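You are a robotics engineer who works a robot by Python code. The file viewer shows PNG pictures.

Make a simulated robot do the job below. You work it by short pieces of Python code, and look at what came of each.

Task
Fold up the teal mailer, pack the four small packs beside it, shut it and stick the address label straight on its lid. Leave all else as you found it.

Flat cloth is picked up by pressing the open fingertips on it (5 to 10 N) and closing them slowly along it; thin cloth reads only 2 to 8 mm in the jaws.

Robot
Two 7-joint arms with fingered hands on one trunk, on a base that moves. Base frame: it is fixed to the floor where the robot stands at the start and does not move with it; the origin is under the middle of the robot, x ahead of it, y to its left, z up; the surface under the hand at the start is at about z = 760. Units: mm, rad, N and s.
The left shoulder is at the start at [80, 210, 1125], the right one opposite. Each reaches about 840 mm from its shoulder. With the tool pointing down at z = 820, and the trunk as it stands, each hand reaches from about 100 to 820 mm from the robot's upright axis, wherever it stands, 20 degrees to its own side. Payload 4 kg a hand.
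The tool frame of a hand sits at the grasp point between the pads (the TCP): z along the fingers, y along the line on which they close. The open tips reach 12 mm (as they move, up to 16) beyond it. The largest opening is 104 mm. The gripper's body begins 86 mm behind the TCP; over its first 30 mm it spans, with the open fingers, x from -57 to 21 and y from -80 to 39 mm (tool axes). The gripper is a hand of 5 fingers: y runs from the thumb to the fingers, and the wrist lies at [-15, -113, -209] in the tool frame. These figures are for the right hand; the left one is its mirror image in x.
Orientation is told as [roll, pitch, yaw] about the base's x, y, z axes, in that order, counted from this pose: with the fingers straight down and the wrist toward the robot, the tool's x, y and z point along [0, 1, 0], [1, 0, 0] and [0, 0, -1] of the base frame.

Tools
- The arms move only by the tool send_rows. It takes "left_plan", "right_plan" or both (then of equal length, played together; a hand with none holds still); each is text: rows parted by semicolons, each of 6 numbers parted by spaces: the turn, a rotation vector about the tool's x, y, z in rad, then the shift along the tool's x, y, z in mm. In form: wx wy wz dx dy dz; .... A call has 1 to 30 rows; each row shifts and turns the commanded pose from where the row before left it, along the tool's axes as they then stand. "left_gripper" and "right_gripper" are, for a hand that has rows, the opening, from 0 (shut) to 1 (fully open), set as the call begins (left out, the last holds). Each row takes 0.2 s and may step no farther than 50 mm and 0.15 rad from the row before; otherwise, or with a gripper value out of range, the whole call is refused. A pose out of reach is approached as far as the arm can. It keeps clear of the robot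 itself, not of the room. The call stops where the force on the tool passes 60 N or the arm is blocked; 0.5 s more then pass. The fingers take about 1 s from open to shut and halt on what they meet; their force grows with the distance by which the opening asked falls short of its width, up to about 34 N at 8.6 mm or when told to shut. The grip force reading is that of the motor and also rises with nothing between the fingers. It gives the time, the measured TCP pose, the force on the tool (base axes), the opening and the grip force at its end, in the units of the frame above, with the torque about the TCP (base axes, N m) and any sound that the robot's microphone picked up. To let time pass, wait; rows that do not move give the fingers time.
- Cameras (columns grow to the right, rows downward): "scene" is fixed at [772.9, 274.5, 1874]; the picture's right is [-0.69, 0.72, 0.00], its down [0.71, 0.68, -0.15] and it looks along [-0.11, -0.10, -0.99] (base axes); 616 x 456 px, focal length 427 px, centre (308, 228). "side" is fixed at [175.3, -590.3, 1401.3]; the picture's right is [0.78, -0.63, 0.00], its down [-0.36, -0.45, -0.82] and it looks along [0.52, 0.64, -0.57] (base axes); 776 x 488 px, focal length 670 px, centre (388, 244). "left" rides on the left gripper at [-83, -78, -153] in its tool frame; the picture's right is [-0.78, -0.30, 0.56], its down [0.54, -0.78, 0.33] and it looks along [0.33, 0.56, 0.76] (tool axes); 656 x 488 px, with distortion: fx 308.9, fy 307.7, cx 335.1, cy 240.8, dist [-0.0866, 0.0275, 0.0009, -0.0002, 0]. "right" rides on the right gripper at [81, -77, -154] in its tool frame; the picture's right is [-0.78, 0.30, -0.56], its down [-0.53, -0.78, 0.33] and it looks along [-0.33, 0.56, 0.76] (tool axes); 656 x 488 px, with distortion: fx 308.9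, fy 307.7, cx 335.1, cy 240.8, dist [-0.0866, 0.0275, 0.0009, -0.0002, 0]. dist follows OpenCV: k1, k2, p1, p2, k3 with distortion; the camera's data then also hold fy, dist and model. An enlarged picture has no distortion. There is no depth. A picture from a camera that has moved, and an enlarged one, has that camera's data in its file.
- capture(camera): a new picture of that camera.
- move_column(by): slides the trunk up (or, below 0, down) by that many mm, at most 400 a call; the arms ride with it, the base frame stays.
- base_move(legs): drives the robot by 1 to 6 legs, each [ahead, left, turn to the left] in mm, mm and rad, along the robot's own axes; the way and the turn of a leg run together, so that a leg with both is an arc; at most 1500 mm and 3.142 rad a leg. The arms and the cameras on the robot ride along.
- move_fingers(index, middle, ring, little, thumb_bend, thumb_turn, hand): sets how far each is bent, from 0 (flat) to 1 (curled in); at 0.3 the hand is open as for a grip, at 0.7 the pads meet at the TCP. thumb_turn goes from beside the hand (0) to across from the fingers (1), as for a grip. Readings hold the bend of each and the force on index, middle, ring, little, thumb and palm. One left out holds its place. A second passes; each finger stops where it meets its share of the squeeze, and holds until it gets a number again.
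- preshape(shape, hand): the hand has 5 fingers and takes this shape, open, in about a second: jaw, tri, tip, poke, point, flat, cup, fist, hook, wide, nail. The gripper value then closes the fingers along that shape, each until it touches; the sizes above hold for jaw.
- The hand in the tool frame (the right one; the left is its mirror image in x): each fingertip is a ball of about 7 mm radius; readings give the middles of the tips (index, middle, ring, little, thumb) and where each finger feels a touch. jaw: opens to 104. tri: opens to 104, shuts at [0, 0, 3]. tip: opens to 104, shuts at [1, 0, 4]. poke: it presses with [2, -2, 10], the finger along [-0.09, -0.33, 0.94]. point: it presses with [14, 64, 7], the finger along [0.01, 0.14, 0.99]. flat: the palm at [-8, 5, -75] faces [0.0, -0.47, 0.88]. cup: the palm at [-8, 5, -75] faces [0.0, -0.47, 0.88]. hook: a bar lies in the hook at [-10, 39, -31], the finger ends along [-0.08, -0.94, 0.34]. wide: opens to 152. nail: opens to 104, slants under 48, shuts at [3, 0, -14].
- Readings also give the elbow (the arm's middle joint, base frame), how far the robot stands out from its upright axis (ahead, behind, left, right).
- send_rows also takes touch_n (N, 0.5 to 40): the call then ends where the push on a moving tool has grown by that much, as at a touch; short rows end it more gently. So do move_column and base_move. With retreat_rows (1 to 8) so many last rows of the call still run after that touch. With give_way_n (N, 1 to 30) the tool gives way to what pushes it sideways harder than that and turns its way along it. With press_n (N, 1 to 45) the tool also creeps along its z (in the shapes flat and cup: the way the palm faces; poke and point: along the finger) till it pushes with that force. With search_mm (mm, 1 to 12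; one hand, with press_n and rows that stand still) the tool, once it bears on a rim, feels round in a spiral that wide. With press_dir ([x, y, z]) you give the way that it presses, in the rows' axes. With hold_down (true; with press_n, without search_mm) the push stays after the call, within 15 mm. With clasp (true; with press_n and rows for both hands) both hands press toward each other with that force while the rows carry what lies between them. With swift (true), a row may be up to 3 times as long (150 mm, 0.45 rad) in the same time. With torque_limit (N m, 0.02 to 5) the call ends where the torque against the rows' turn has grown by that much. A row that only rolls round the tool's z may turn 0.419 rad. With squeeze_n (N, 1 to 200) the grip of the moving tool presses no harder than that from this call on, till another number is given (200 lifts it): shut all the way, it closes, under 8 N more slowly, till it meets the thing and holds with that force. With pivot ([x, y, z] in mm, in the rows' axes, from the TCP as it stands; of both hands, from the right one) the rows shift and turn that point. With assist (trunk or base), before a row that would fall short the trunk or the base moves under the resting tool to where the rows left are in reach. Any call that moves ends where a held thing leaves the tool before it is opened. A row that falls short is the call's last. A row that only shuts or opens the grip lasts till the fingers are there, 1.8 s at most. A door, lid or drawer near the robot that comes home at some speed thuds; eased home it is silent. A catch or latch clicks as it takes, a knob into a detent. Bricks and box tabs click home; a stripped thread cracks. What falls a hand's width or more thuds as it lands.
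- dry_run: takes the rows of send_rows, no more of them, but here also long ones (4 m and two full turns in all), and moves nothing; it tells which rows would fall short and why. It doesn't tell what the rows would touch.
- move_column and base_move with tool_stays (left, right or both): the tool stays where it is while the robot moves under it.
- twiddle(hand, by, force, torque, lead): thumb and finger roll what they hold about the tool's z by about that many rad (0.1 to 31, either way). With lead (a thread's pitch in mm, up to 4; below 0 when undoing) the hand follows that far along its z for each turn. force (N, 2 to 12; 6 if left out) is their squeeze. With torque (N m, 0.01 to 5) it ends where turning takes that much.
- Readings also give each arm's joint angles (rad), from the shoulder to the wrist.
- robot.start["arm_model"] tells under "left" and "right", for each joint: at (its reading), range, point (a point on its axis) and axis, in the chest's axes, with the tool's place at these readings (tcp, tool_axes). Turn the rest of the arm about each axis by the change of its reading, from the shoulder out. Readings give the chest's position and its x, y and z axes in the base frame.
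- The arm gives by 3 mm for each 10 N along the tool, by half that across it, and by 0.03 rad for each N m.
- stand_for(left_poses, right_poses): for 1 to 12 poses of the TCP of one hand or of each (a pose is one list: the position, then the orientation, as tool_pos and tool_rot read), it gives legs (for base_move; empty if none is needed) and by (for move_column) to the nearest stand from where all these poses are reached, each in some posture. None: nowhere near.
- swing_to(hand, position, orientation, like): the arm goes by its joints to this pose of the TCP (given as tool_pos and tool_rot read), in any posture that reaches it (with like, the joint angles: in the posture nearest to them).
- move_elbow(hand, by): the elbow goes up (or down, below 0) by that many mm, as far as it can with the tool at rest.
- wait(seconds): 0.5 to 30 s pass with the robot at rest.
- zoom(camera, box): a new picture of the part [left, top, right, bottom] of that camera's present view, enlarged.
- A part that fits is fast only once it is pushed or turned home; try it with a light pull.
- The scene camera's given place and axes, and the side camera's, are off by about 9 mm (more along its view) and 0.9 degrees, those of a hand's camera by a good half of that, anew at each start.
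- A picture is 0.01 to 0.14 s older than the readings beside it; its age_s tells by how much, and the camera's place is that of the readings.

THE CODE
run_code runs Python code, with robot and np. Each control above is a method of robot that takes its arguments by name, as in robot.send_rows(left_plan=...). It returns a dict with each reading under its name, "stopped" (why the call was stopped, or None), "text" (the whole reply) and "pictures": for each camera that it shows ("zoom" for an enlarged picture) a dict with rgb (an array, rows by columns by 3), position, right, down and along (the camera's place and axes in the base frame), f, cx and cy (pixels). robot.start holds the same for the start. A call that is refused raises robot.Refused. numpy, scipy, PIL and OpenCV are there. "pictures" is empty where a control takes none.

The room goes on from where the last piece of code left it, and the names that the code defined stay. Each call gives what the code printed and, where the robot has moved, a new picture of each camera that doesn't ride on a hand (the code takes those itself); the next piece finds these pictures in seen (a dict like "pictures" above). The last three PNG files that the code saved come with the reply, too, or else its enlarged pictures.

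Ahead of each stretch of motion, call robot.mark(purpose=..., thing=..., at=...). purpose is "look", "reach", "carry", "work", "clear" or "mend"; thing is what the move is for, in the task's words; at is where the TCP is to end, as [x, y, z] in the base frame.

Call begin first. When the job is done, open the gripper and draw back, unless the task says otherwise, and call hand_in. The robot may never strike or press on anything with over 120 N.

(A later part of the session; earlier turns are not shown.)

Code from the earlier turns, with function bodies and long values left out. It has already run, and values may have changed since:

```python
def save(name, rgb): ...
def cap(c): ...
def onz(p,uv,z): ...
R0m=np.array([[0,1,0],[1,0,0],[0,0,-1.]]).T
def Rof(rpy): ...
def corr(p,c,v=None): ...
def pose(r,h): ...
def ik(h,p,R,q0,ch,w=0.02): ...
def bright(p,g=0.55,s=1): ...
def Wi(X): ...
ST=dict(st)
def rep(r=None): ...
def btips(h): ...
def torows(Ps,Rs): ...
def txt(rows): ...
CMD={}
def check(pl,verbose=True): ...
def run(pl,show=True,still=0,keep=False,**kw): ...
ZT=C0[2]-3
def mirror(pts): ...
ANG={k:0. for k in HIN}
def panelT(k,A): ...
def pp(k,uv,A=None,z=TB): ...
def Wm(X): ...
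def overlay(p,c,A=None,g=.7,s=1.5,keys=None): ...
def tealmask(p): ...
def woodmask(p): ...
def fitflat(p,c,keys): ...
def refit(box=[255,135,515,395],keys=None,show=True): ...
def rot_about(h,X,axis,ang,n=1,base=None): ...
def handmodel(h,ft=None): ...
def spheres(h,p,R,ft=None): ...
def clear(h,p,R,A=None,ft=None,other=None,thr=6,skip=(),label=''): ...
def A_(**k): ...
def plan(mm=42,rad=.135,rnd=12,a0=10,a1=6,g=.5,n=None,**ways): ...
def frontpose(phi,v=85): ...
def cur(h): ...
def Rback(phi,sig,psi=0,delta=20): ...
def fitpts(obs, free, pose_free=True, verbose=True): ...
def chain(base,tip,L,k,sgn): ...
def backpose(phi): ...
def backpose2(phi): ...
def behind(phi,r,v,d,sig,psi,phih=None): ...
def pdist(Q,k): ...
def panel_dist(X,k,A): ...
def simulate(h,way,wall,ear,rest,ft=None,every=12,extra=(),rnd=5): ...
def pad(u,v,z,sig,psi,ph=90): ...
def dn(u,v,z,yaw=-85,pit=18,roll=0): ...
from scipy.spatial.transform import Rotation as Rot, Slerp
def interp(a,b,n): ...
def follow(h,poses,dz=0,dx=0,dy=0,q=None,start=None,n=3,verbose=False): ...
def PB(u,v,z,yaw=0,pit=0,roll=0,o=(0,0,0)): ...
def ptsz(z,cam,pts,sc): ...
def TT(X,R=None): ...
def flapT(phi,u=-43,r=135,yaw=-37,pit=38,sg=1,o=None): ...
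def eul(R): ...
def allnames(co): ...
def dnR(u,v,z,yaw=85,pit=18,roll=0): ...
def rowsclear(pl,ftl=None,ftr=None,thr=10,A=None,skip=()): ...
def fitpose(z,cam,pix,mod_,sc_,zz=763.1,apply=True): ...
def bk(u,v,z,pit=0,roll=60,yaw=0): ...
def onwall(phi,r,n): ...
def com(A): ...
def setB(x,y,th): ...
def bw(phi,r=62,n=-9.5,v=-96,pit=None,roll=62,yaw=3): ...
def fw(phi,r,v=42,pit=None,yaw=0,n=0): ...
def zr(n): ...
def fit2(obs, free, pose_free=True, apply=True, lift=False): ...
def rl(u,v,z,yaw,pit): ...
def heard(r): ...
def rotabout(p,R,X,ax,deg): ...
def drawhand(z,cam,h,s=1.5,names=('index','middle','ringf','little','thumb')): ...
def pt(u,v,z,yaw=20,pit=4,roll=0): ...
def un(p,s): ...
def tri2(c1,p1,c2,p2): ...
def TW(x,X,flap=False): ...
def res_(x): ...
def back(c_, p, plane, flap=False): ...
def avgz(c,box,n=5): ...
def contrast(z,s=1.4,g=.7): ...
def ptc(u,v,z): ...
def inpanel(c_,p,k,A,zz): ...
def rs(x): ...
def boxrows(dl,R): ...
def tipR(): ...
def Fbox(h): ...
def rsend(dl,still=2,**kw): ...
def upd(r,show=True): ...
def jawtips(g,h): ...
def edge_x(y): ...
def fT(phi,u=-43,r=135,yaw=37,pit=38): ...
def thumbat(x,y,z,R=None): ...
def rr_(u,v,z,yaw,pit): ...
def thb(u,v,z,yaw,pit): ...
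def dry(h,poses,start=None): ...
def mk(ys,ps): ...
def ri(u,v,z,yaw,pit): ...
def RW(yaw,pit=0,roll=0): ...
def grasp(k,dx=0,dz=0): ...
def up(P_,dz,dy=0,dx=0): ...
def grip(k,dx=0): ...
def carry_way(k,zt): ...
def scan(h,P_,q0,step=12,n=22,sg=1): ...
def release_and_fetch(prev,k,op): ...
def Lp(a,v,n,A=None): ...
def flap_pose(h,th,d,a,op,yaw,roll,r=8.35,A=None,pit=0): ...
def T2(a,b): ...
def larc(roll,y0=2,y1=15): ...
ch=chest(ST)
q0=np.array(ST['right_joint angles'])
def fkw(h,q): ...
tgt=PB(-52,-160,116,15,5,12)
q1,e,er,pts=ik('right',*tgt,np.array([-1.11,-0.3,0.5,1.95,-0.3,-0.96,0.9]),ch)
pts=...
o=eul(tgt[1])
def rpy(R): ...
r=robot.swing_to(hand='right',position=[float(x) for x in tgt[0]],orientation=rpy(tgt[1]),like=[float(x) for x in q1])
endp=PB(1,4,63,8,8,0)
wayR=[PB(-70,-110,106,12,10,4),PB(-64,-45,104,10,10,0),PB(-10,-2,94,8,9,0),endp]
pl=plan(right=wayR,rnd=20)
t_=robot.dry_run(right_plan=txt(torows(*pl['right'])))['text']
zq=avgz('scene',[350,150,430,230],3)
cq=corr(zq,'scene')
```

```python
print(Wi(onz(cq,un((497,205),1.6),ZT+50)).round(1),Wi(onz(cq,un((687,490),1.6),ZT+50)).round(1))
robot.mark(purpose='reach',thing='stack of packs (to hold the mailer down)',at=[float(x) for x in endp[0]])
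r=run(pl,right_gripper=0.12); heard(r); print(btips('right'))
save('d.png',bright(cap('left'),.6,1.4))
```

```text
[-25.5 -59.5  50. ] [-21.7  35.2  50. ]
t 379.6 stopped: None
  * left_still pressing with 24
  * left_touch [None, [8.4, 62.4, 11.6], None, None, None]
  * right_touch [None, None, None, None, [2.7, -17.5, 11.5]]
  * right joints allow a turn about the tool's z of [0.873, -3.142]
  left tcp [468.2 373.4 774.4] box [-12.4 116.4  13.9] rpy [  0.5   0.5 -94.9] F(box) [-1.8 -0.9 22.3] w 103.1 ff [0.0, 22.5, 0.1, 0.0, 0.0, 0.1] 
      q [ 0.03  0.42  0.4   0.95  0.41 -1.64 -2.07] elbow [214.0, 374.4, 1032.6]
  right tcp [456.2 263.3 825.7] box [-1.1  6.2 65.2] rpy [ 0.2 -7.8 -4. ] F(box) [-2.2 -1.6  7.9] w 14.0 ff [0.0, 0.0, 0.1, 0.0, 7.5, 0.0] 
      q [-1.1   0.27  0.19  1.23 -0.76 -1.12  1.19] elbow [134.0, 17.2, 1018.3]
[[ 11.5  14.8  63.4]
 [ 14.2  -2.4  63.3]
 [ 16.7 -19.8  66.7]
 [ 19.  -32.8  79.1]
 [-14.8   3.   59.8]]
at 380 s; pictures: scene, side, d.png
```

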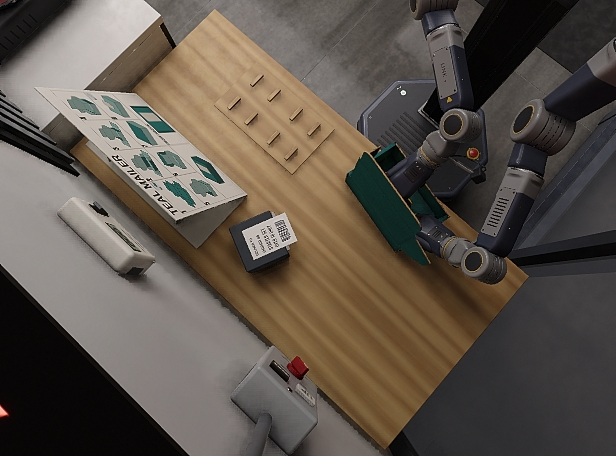

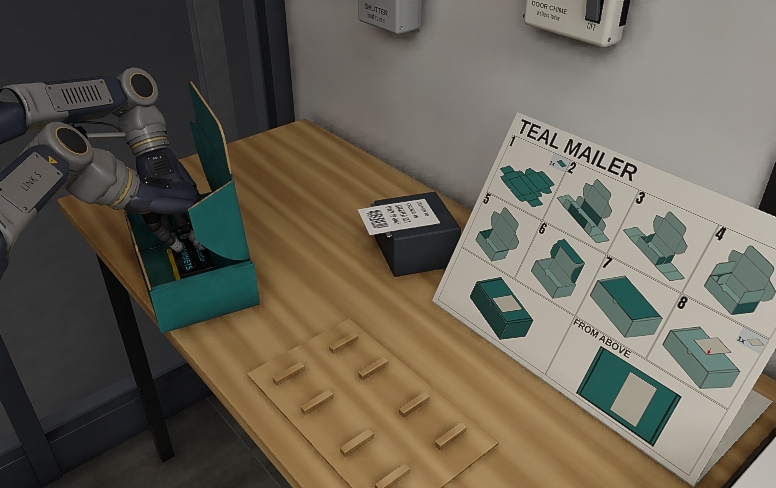

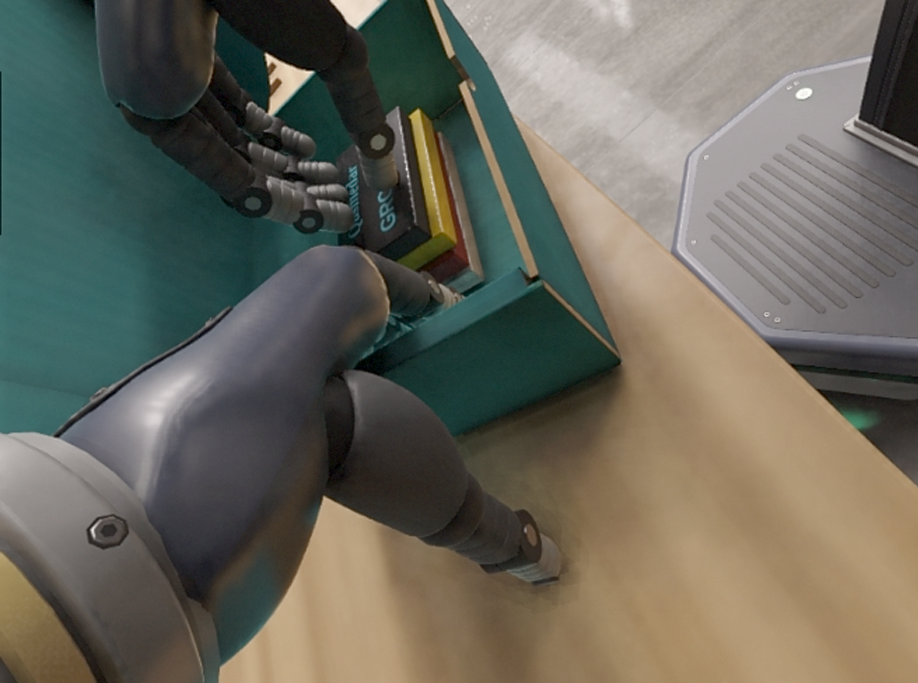

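```python
R=pose(ST,'right')[1]
robot.mark(purpose='work',thing='mailer (hold it down by the stack)',at=[float(x) for x in ST['right_tool_pos']])
r=robot.send_rows(right_plan=zr(5),press_n=20,hold_down=True,press_dir=[float(x) for x in R.T@np.array([0,0,-1.])]); CMD.clear(); upd(r,False); heard(r)
print(r['stopped'],btips('right'),ST['right_ft_force'],ST['right_finger forces'])
CMD.clear()
preL=flap_pose('left',0,49,62,0.46,2,54,r=23,A=ANG)
p,R=pose(ST,'left'); print(Wi(p),eul(R))
wayL=[(p+[0,0,25],R),PB(-16,122,72,-83,0,0),PB(-18,140,112,-78,0,-3),PB(-14,200,128,-55,0,-18),PB(55,216,136,-22,0,-40),PB(118,198,138,-4,0,-52),preL]
pl=plan(left=wayL,rnd=20); rowsclear(pl,ftl=jawtips(.75,'left'),thr=12); check(pl)
```

```text
None [[ 12.2  14.2  62.7]
 [ 14.9  -3.   62.5]
 [ 17.5 -20.3  65.7]
 [ 19.8 -33.5  78.1]
 [-12.7   2.3  61.3]] [-4.6, -3.1, 19.7] [0.1, 0.1, 0.1, 0.0, 20.2, 0.1]
[-12.25 116.09  13.95] [-83.  -0.   1.]
0 l [-12. 116.   7.] hands 30 (middle-index_tip) {'index/base': -2, 'index_tip/base': -9, 'middle/base': -3, 'middle_tip/base': -8, 'ringf/base': 1, 'ringf_tip/base': -5, 'palm/efL': 8, 'palm/ebL': 8, 'little/ebL': 9, 'palm/oL': 0, 'little/oL': 10, 'palm/sL': -4, 'little/sL': 4, 'palm/iL': -4, 'little/iL': 4, 'index/table': 0, 'index_tip/table': -6, 'middle/table': -1, 'middle_tip/table': -7, 'ringf/table': 3, 'ringf_tip/table': -3, 'thumb/table': 7, 'thumb_tip/table': -1}
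1 l [-12. 117.  22.] hands 28 (middle-index) {'index_tip/base': 7, 'middle_tip/base': 7, 'ringf_tip/base': 11, 'palm/sL': 11, 'little/sL': 10, 'palm/iL': 11, 'little/iL': 10, 'index_tip/table': 10, 'middle_tip/table': 9}
2 l [-14. 120.  54.] hands 31 (ringf-index) {}
3 l [-17. 132.  93.] hands 44 (middle-index) {'middle_tip/sL': 12, 'middle_tip/iL': 12}
4 l [-17. 151. 115.] hands 66 (middle-index) {'little/dL': 10}
5 l [-16. 168. 119.] hands 84 (index-palm) {'little/dL': 3}
6 l [-15. 185. 124.] hands 103 (index-palm) {'ringf/dL': 8, 'little/dL': -1, 'little_tip/dL': 10}
7 l [-11. 198. 128.] hands 120 (index-index) {'ringf/dL': 4}
8 l [  0. 203. 130.] hands 129 (index_tip-index) {'middle/dL': 3, 'ringf/dL': 7}
9 l [ 14. 206. 131.] hands 137 (index_tip-index) {'index/dL': 4, 'middle/dL': 4}
10 l [ 27. 210. 133.] hands 147 (index_tip-index) {'index/dL': 2, 'index_tip/dL': 2}
11 l [ 40. 213. 134.] hands 159 (index_tip-index) {'index_tip/dL': 12}
12 l [ 55. 214. 136.] hands 170 (index_tip-index) {}
13 l [ 75. 210. 137.] hands 180 (index_tip-index) {}
14 l [ 97. 204. 137.] hands 176 (thumb_tip-index) {}
15 l [115. 190. 138.] hands 163 (thumb_tip-index) {}
16 l [119. 170. 138.] hands 144 (thumb_tip-index) {'thumb/dL': 2, 'thumb_tip/dL': -2}
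17 l [121. 158. 139.] hands 132 (thumb_tip-index) {'thumb/dL': -2, 'thumb_tip/dL': -1}
18 l [121. 150. 139.] hands 125 (thumb_tip-index) {'thumb/dL': -3, 'thumb_tip/dL': -1}
left 18 rows; max err 0.0 0.0 elbow ymax 467.0 wrist ymax 640.0 elbow zmin 1033.0 q end [ 0.25  0.76  0.59  0.55  0.67 -1.47 -0.72]
every row is in reach
left fingertips at the last pose, as now bent (base frame): [[659.0, 362.0, 896.0], [663.0, 370.0, 881.0], [667.0, 383.0, 870.0], [669.0, 407.0, 870.0], [548.0, 394.0, 893.0]]
at 381 s; pictures: scene, side
```

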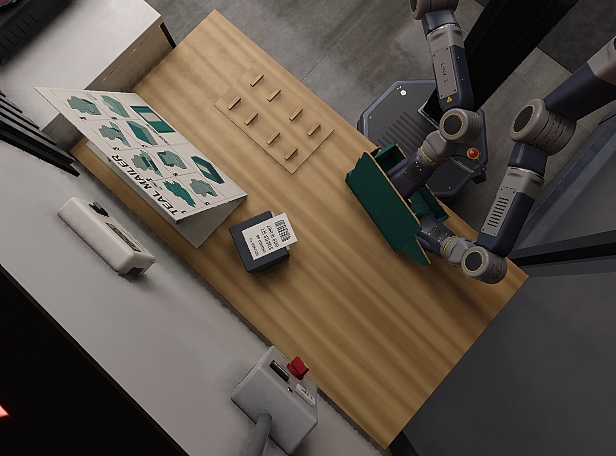

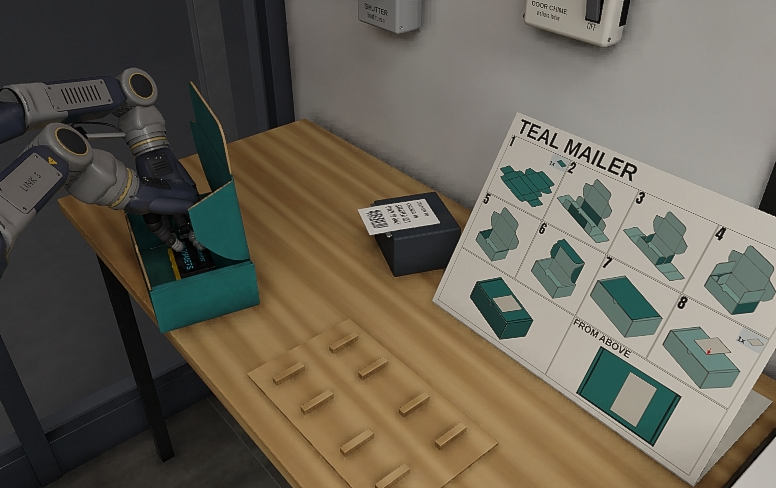

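```python
preL=flap_pose('left',0,49,62,0.46,2,54,r=24,A=ANG)
rest=[PB(-22,142,112,-76,0,-2),PB(-32,188,126,-48,0,-10),PB(-12,214,134,-20,0,-20),PB(60,216,138,-7,0,-32),PB(122,200,139,-2,0,-47),preL]
CMD['left']=PB(-14,120,66,-83,0,0)
pl=plan(left=rest,rnd=20,a0=25); rowsclear(pl,ftl=jawtips(.5,'left'),thr=12); print(follow('left',[CMD['left']]+rest)[0]); CMD.clear()
```

```text
0 l [-14. 120.  66.] hands 35 (ringf-index) {'ringf_tip/ebL': 12, 'ringf_tip/sL': 12, 'little/sL': 10, 'little_tip/sL': 6, 'index_tip/iL': 11, 'middle_tip/iL': 9, 'ringf/iL': 11, 'ringf_tip/iL': 8, 'little/iL': 10, 'little_tip/iL': 6}
1 l [-19. 135.  96.] hands 51 (middle-palm) {'index_tip/oL': 11, 'middle_tip/oL': 8, 'ringf_tip/oL': 11, 'index_tip/sL': 7, 'middle/sL': 11, 'middle_tip/sL': 5, 'ringf_tip/sL': 9, 'index_tip/iL': 7, 'middle/iL': 11, 'middle_tip/iL': 5, 'ringf_tip/iL': 9}
2 l [-24. 150. 114.] hands 69 (middle-palm) {}
3 l [-26. 162. 118.] hands 79 (index-cam) {}
4 l [-29. 174. 122.] hands 89 (index-cam) {}
5 l [-31. 185. 125.] hands 101 (index-cam) {}
6 l [-28. 193. 128.] hands 115 (index-cam) {}
7 l [-23. 200. 130.] hands 124 (cam-cam) {}
8 l [-18. 206. 132.] hands 129 (cam-cam) {}
9 l [-11. 212. 134.] hands 134 (cam-cam) {}
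10 l [ 12. 215. 135.] hands 146 (cam-cam) {}
11 l [ 43. 215. 137.] hands 163 (cam-cam) {}
12 l [ 73. 212. 138.] hands 179 (thumb_tip-index) {}
13 l [102. 205. 139.] hands 175 (thumb_tip-index) {}
14 l [119. 189. 139.] hands 163 (thumb_tip-index) {}
15 l [122. 170. 139.] hands 147 (thumb_tip-index) {}
16 l [122. 158. 139.] hands 136 (thumb_tip-index) {'thumb/dL': 7}
17 l [122. 150. 139.] hands 130 (thumb_tip-index) {'thumb/dL': 5}
[(0, 489, 6, np.float64(0.22)), (0, 515, 6, np.float64(0.1)), (0, 571, 6, np.float64(0.15)), (0, 602, 6, np.float64(0.28)), (0, 610, 6, np.float64(0.43)), (0, 613, 4, np.float64(0.43)), (0, 602, 4, np.float64(0.51))]
at 381 s; pictures: none, as the robot has not moved
```

```python
R=pose(ST,'left')[1]
robot.mark(purpose='reach',thing='left dust flap of the mailer',at=[float(x) for x in preL[0]])
r=robot.send_rows(left_plan=txt(boxrows([(0,0,22),(-2,3,38),(-4,6,34)],R))); CMD.clear(); upd(r,False); heard(r); print(r['stopped'],Wi(ST['left_tool_pos']).round(1),eul(pose(ST,'left')[1]))
pl=plan(left=[PB(-24,152,116,-72,0,-3)]+rest[1:],rnd=20,a0=20)
t_=robot.dry_run(left_plan=txt(torows(*pl['left'])))['text']; print(t_[:60])
if t_.startswith('every row') and not r['stopped']:
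    r=run(pl,left_gripper=0.46); heard(r); print(Wi(preL[0]).round(1))
    z2=avgz('scene',[330,150,490,310],3); zl=cap('left')
    save('b.png',overlay(z2,'scene',g=.6,s=1.6)); save('d.png',overlay(zl,'left',g=.6,s=1.4)); save('c.png',overlay(cap('right'),'right',g=.6,s=1.4))
```

```text
None [-15.9 123.6  96.8] [-83.  -3.  -0.]
every row is in reach
left fingertips at the last pose, as n
t 387.2 stopped: None
  * right_still pressing with 20
  * right_touch [None, None, None, None, [3.8, -16.4, 11.5]]
  * left joints allow a turn about the tool's z of [0.349, -1.92]
  left tcp [604.1 379.5 899.8] box [119.2 150.8 139.3] rpy [-54.   -0.3 -14.1] F(box) [0.8 1.1 0.5] w 48.0 ff [0.0, 0.0, 0.0, 0.0, 0.1, 0.0] 
      q [ 0.16  0.78  0.85  0.61  0.48 -1.53 -0.76] elbow [312.0, 399.6, 1087.4]
  right tcp [458.5 263.5 824.4] box [ 1.1  6.9 63.9] rpy [ 0.6 -7.7 -4.1] F(box) [-1.1 -1.8 19.8] w 12.9 ff [0.0, 0.1, 0.1, 0.1, 19.5, 0.0] 
      q [-1.1   0.27  0.19  1.23 -0.76 -1.11  1.19] elbow [136.1, 19.3, 1017.8]
[122.1 150.4 138.9]
at 387 s; pictures: scene, side, b.png, d.png, c.png
```

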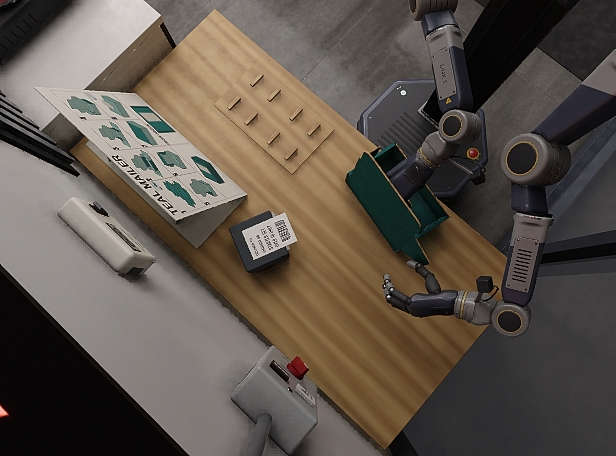

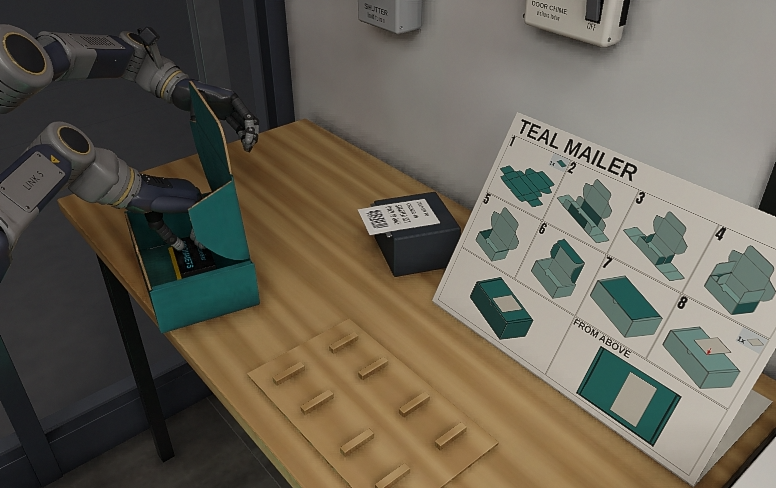

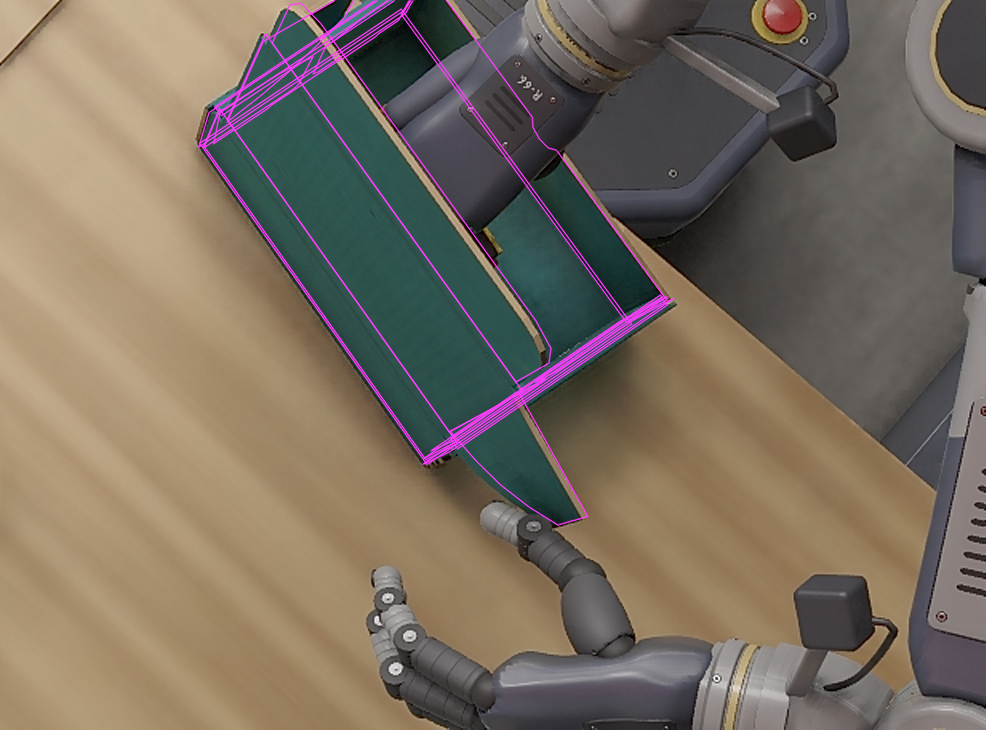

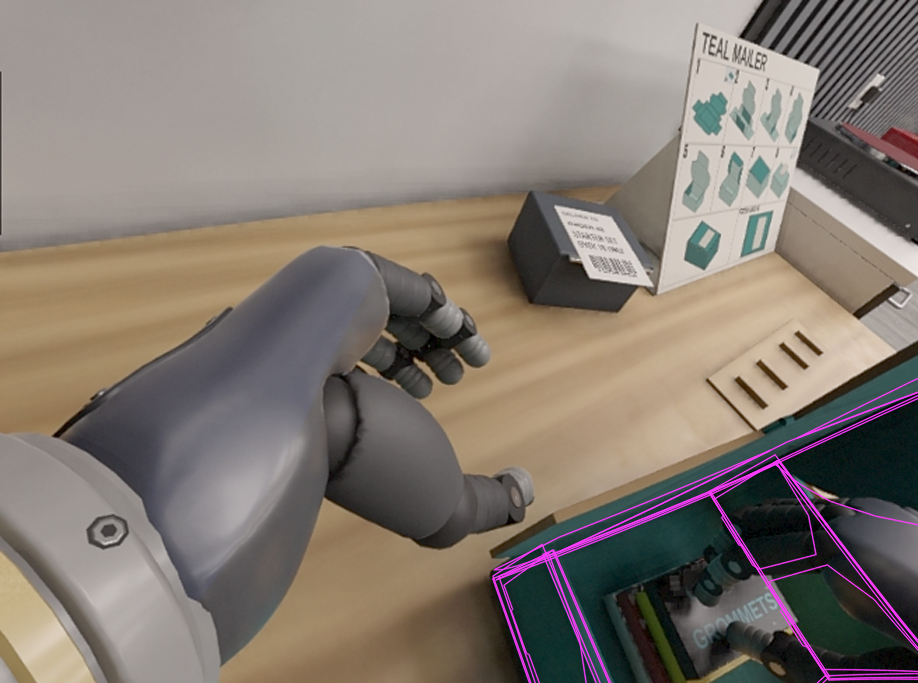

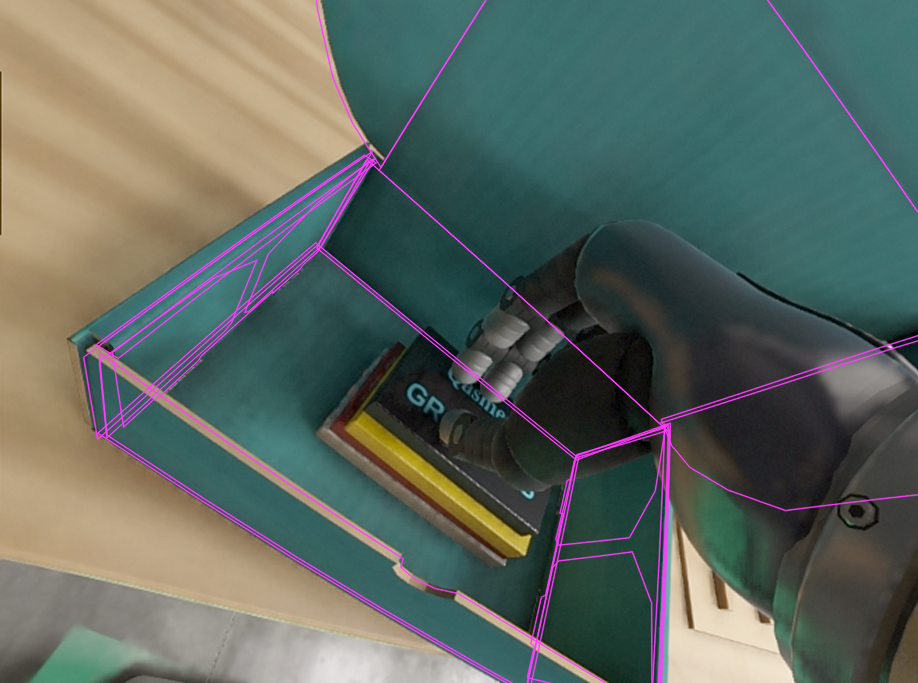

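```python
spec=((0,50,62,7,14,2,54),(15,51,63,7,10,2,55),(30,52,65,7,8.35,4,57),(45,52,67,7,8.35,7,60),(58,51,71,6,8.35,10,63),(74,49,79,4,8.35,13,68),(90,47,89,2,8.35,15,73),(106,46,98,1,8.35,15,77),(124,46,103,0,8.35,15,80))
arcL=[flap_pose('left',th,d,a,0.46,y,ro,A=dict(ANG,lid=l),r=rr) for th,d,a,l,rr,y,ro in spec]
for th in (120,150,175): clear('right',*pose(ST,'right'),A=dict(ANG,dL=th,lid=3),thr=15,skip=('base',))
pl=plan(left=arcL,mm=13,rnd=5,a0=8,a1=7); rowsclear(pl,A=dict(ANG,lid=2),thr=6,skip=('dL',)); check(pl)
finL=PB(66,61,180,-9,0,-82); print(follow('left',arcL+[finL])[0])
```

```text
hands 127 (index-thumb_tip) {'ringf/lid': 15}
 hands 127 (index-thumb_tip) {'ringf/lid': 15}
 hands 127 (index-thumb_tip) {'ringf/lid': 15}
0 l [119. 151. 139.] hands 127 (thumb_tip-index) {}
1 l [108. 151. 139.] hands 123 (thumb_tip-index) {}
2 l [ 96. 152. 138.] hands 120 (thumb_tip-index) {}
3 l [ 84. 152. 137.] hands 117 (thumb_tip-index) {}
4 l [ 72. 149. 137.] hands 112 (thumb_tip-index) {}
5 l [ 61. 142. 137.] hands 106 (thumb_tip-index) {}
6 l [ 53. 133. 140.] hands 98 (thumb_tip-index) {}
7 l [ 49. 123. 145.] hands 90 (thumb_tip-index) {}
8 l [ 47. 113. 152.] hands 81 (thumb_tip-palm) {'index_tip/lid': 4, 'middle_tip/lid': 5}
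9 l [ 46. 103. 160.] hands 73 (thumb_tip-palm) {'index_tip/lid': 4, 'middle_tip/lid': 5}
10 l [ 47.  93. 168.] hands 64 (thumb_tip-palm) {'index_tip/lid': 6}
11 l [ 50.  83. 174.] hands 57 (thumb_tip-palm) {}
12 l [ 53.  75. 177.] hands 51 (thumb_tip-palm) {}
left 12 rows; max err 0.0 0.0 elbow ymax 411.0 wrist ymax 598.0 elbow zmin 1073.0 q end [ 0.18  0.69  0.75  0.51  0.76 -1.85 -0.63]
every row is in reach
left fingertips at the last pose, as now bent (base frame): [[549.0, 301.0, 942.0], [550.0, 304.0, 925.0], [554.0, 309.0, 910.0], [563.0, 321.0, 898.0], [494.0, 332.0, 937.0]]
[(0, 584, 6, np.float64(0.45)), (0, 591, 6, np.float64(0.4)), (0, 596, 6, np.float64(0.35)), (0, 598, 6, np.float64(0.3)), (0, 598, 6, np.float64(0.27)), (0, 594, 6, np.float64(0.22)), (0, 587, 6, np.float64(0.19)), (0, 578, 6, np.float64(0.18)), (0, 566, 6, np.float64(0.2)), (0, 551, 6, np.float64(0.28))]
at 387 s; pictures: scene, side
```

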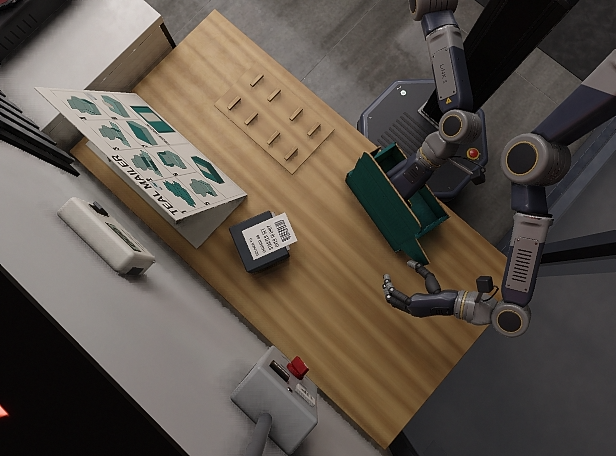

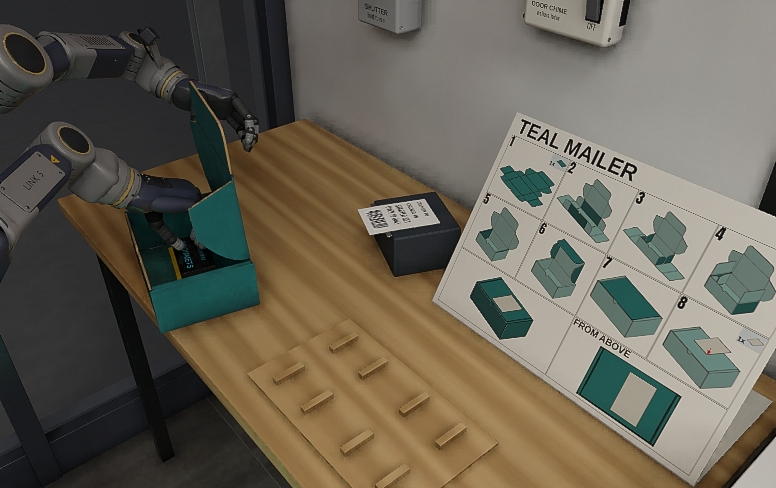

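```python
robot.mark(purpose='work',thing='left dust flap of the mailer',at=[float(x) for x in arcL[-1][0]])
r=run(pl,still=1); heard(r); print(Fbox('left').round(2),btips('left'))
z2=avgz('scene',[330,150,490,310],3); zl=cap('left'); Aq=dict(ANG,lid=0,dL=122)
save('b.png',overlay(z2,'scene',Aq,g=.6,s=1.6)); save('d.png',overlay(zl,'left',Aq,g=.6,s=1.4))
```

```text
t 390.3 stopped: None
  * left_touch [[-5.3, 15.7, 5.3], None, [28.7, 14.8, 2.0], None, [-1.0, -19.3, 5.9]]
  * right_still pressing with 20
  * right_touch [None, None, None, None, [3.5, -16.6, 11.6]]
  * left joints allow a turn about the tool's z of [0.175, -2.094]
  left tcp [523.3 320.4 936.9] box [ 52.6  76.1 176.4] rpy [-80.2   0.2 -27.3] F(box) [ 0.5  1.9 -1.6] w 34.4 ff [0.4, 0.1, 1.2, 0.1, 1.6, 0.0] 
      q [ 0.13  0.73  0.97  0.53  0.57 -1.89 -0.66] elbow [300.3, 389.5, 1080.3]
  right tcp [460.  264.4 825.3] box [ 2.4  8.1 64.8] rpy [ 0.7 -7.7 -4.1] F(box) [-2.  -2.6 20.9] w 10.7 ff [0.0, 0.1, 0.0, 0.0, 20.7, 0.0] 
      q [-1.1   0.27  0.19  1.23 -0.76 -1.11  1.19] elbow [137.7, 20.7, 1019.3]
[ 0.52  1.85 -1.6 ] [[ 72.4  65.9 180.6]
 [ 74.9  68.3 165.4]
 [ 74.3  74.9 149.4]
 [ 77.1  88.9 137.3]
 [ 29.2  80.4 175.1]]
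at 390 s; pictures: scene, side, b.png, d.png
```

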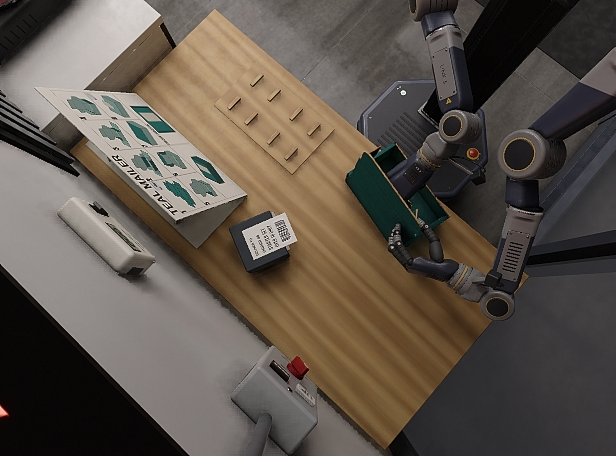

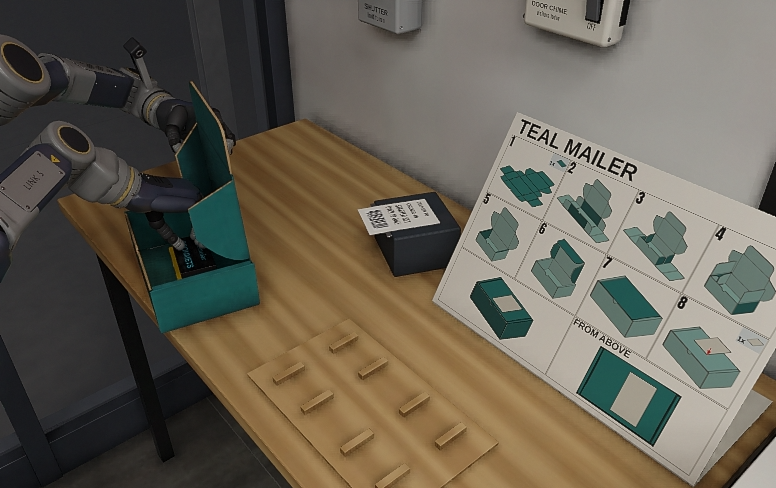

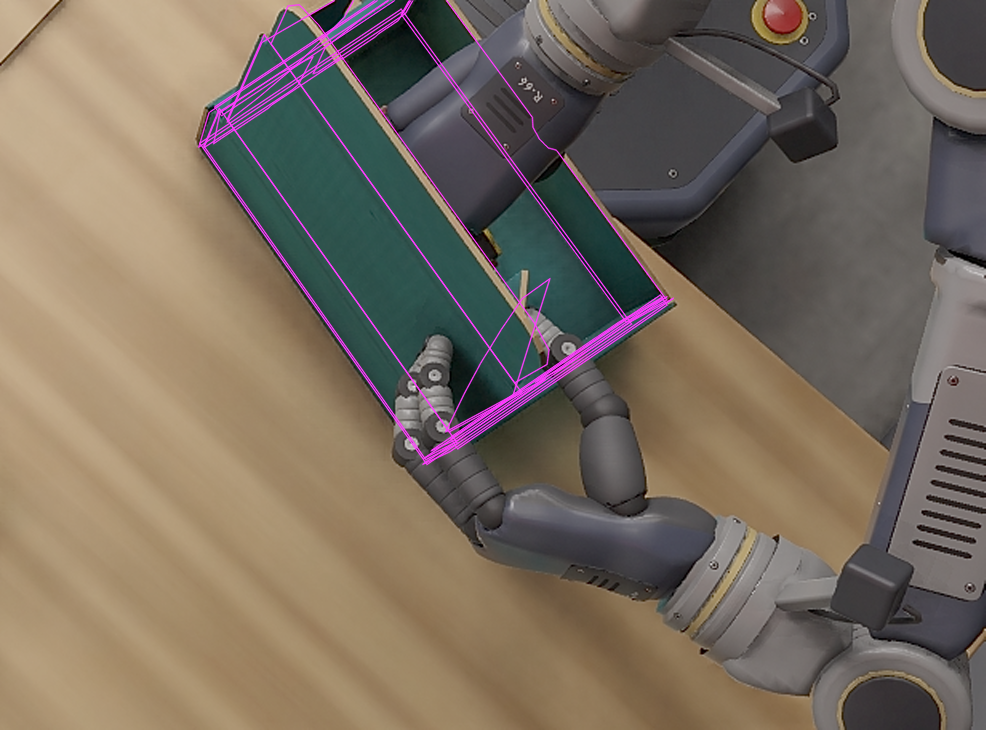

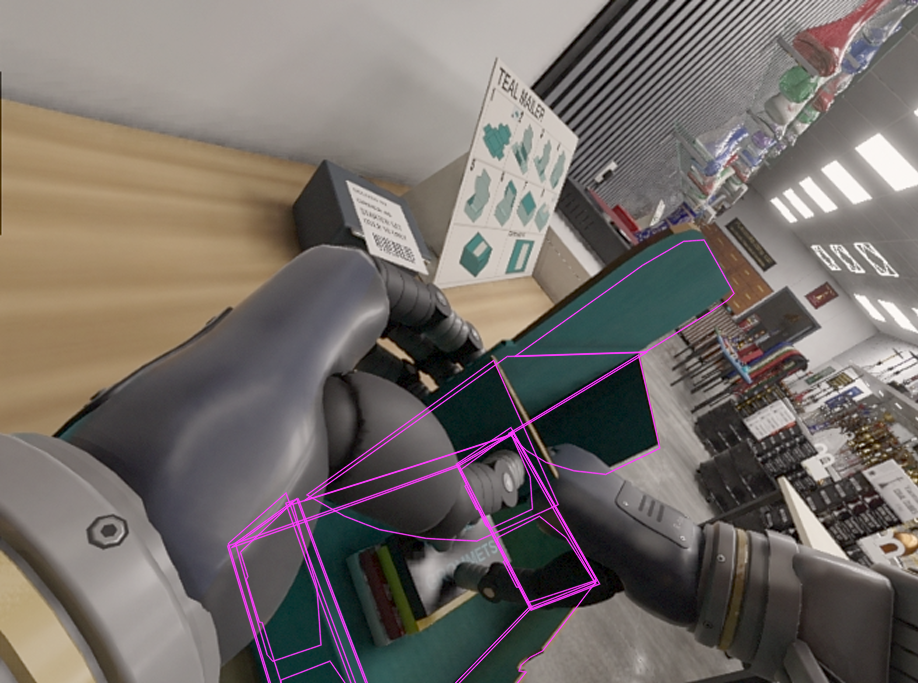

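```python
finL=PB(64,61,178,-9,0,-82)
pl=plan(left=[finL],n=3)
robot.mark(purpose='work',thing='left dust flap of the mailer',at=[float(x) for x in finL[0]])
r=run(pl,still=3,left_gripper=0.0,squeeze_n=20); heard(r); print(Fbox('left').round(2),btips('left'))
z2=avgz('scene',[330,150,490,310],3); z1=avgz('side',[100,60,300,310],3); zl=cap('left'); Aq=dict(ANG,lid=0,dL=178)
save('b.png',overlay(z2,'scene',Aq,g=.6,s=1.6)); save('d.png',overlay(zl,'left',Aq,g=.6,s=1.4)); save('a.png',overlay(z1,'side',Aq,g=.6,s=1.6))
```

```text
t 392.0 stopped: None
  * left_mean force [-0.13, 0.73, -0.16]
  * left_touch [[-6.6, 5.5, 2.8], None, None, None, [0.0, -5.7, 0.8]]
  * right_mean force [-1.02, -1.0, 19.42]
  * right_still pressing with 20
  * right_touch [None, None, None, None, [3.9, -16.8, 11.5]]
  * left joints allow a turn about the tool's z of [0.349, -2.094]
  left tcp [532.7 303.1 939.5] box [ 65.4  61.1 179. ] rpy [-81.9   0.1 -20.9] F(box) [ 0.6  0.5 -1. ] w 15.3 ff [2.3, 0.2, 0.0, 0.1, 2.4, 0.1] 
      q [-0.    0.66  1.06  0.67  0.67 -1.84 -0.59] elbow [285.5, 363.1, 1072.0]
  right tcp [460.5 262.8 825.9] box [ 3.2  6.6 65.4] rpy [ 0.7 -7.7 -4.1] F(box) [-1.3 -1.6 18.1] w 13.7 ff [0.0, 0.1, 0.0, 0.0, 19.4, 0.1] 
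      q [-1.1   0.27  0.19  1.23 -0.76 -1.11  1.19] elbow [137.7, 20.7, 1019.3]
[-0.28  0.69 -0.16] [[ 74.3  57.5 184.4]
 [ 76.7  58.  167. ]
 [ 83.5  62.2 151.9]
 [ 78.8  76.7 139.3]
 [ 54.4  62.1 179. ]]
at 392 s; pictures: scene, side, b.png, d.png, a.png
```

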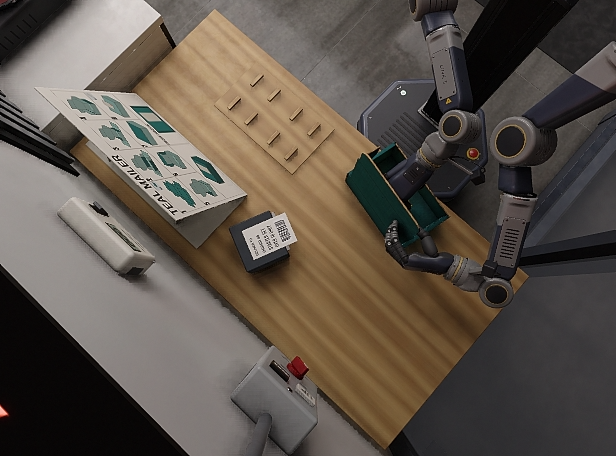

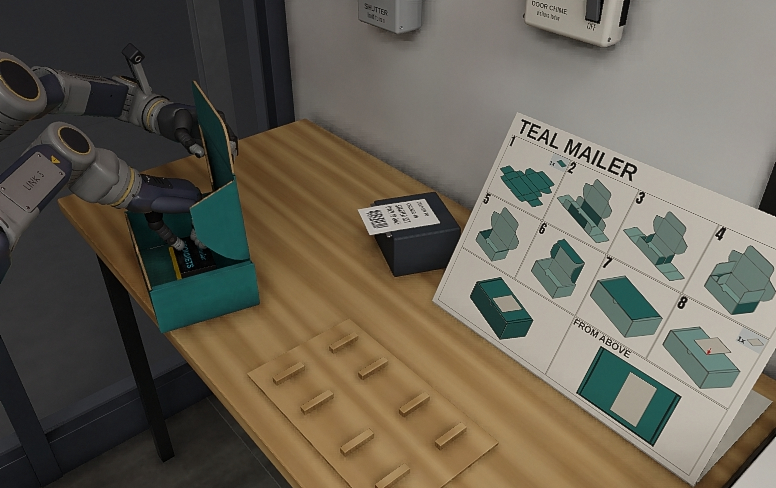

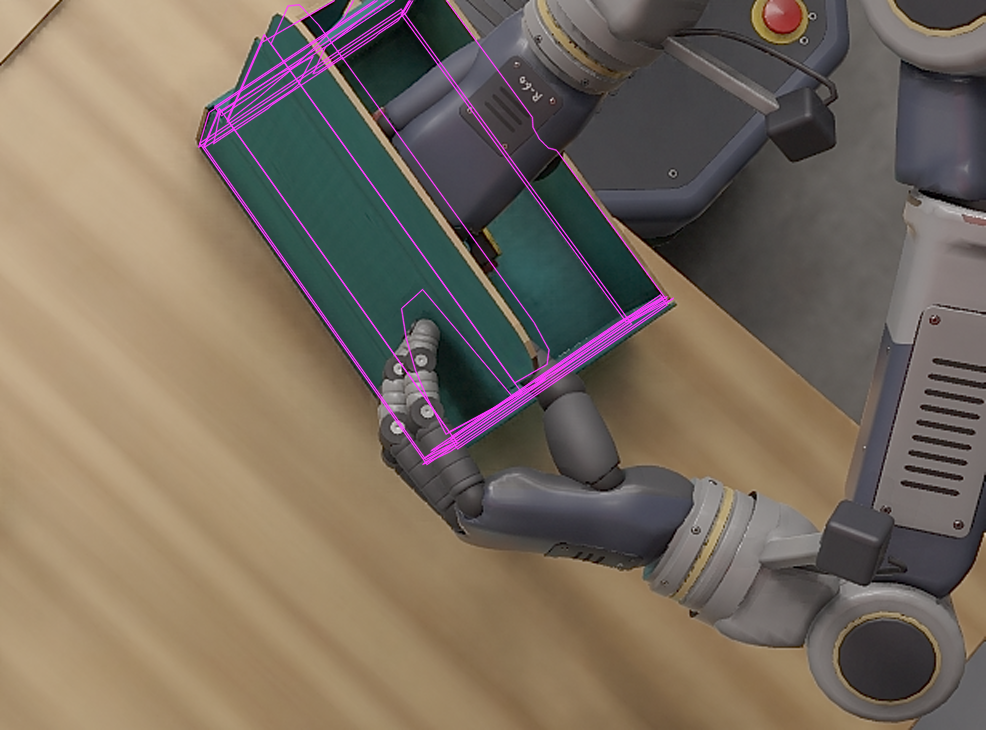

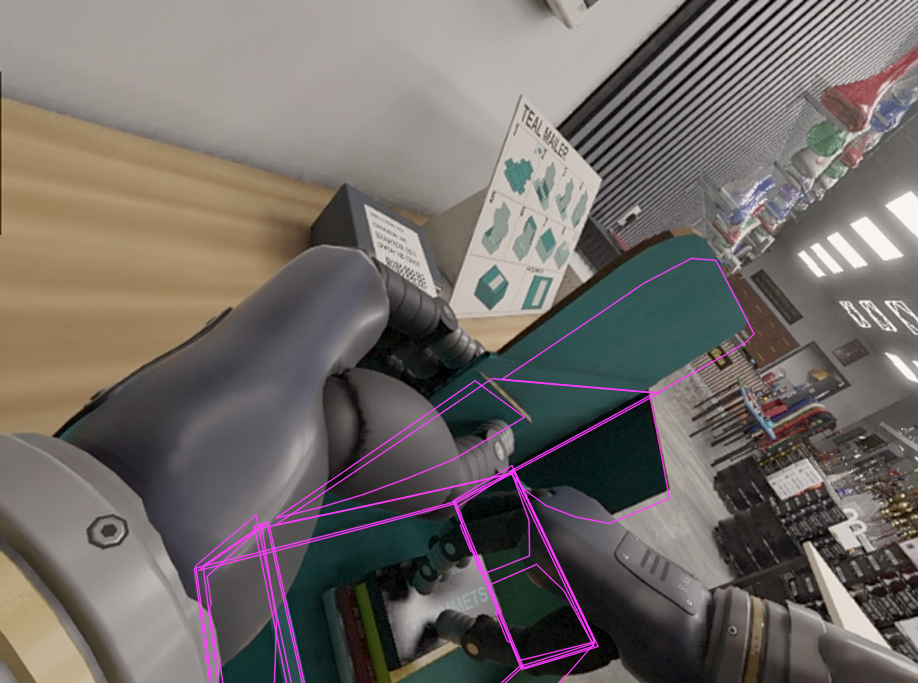

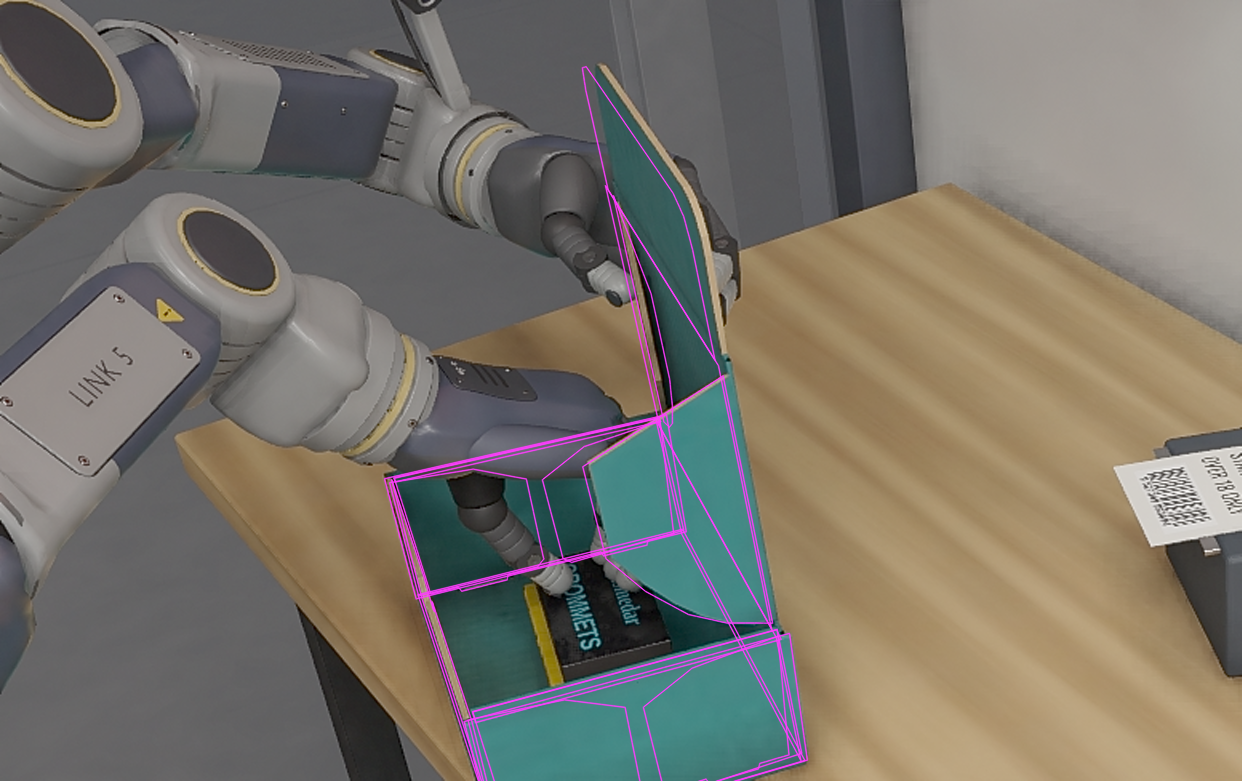

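```python
z1=avgz('side',[175,70,255,200],5); z2=avgz('scene',[345,140,435,260],5); zl=avgz('left',[330,140,560,330],4)
save('a.png',bright(z1,.55,1.6)); save('b.png',bright(z2,.55,1.6)); save('d.png',bright(zl,.55,1.6))
```

```text
at 392 s; pictures: a.png, b.png, d.png
```

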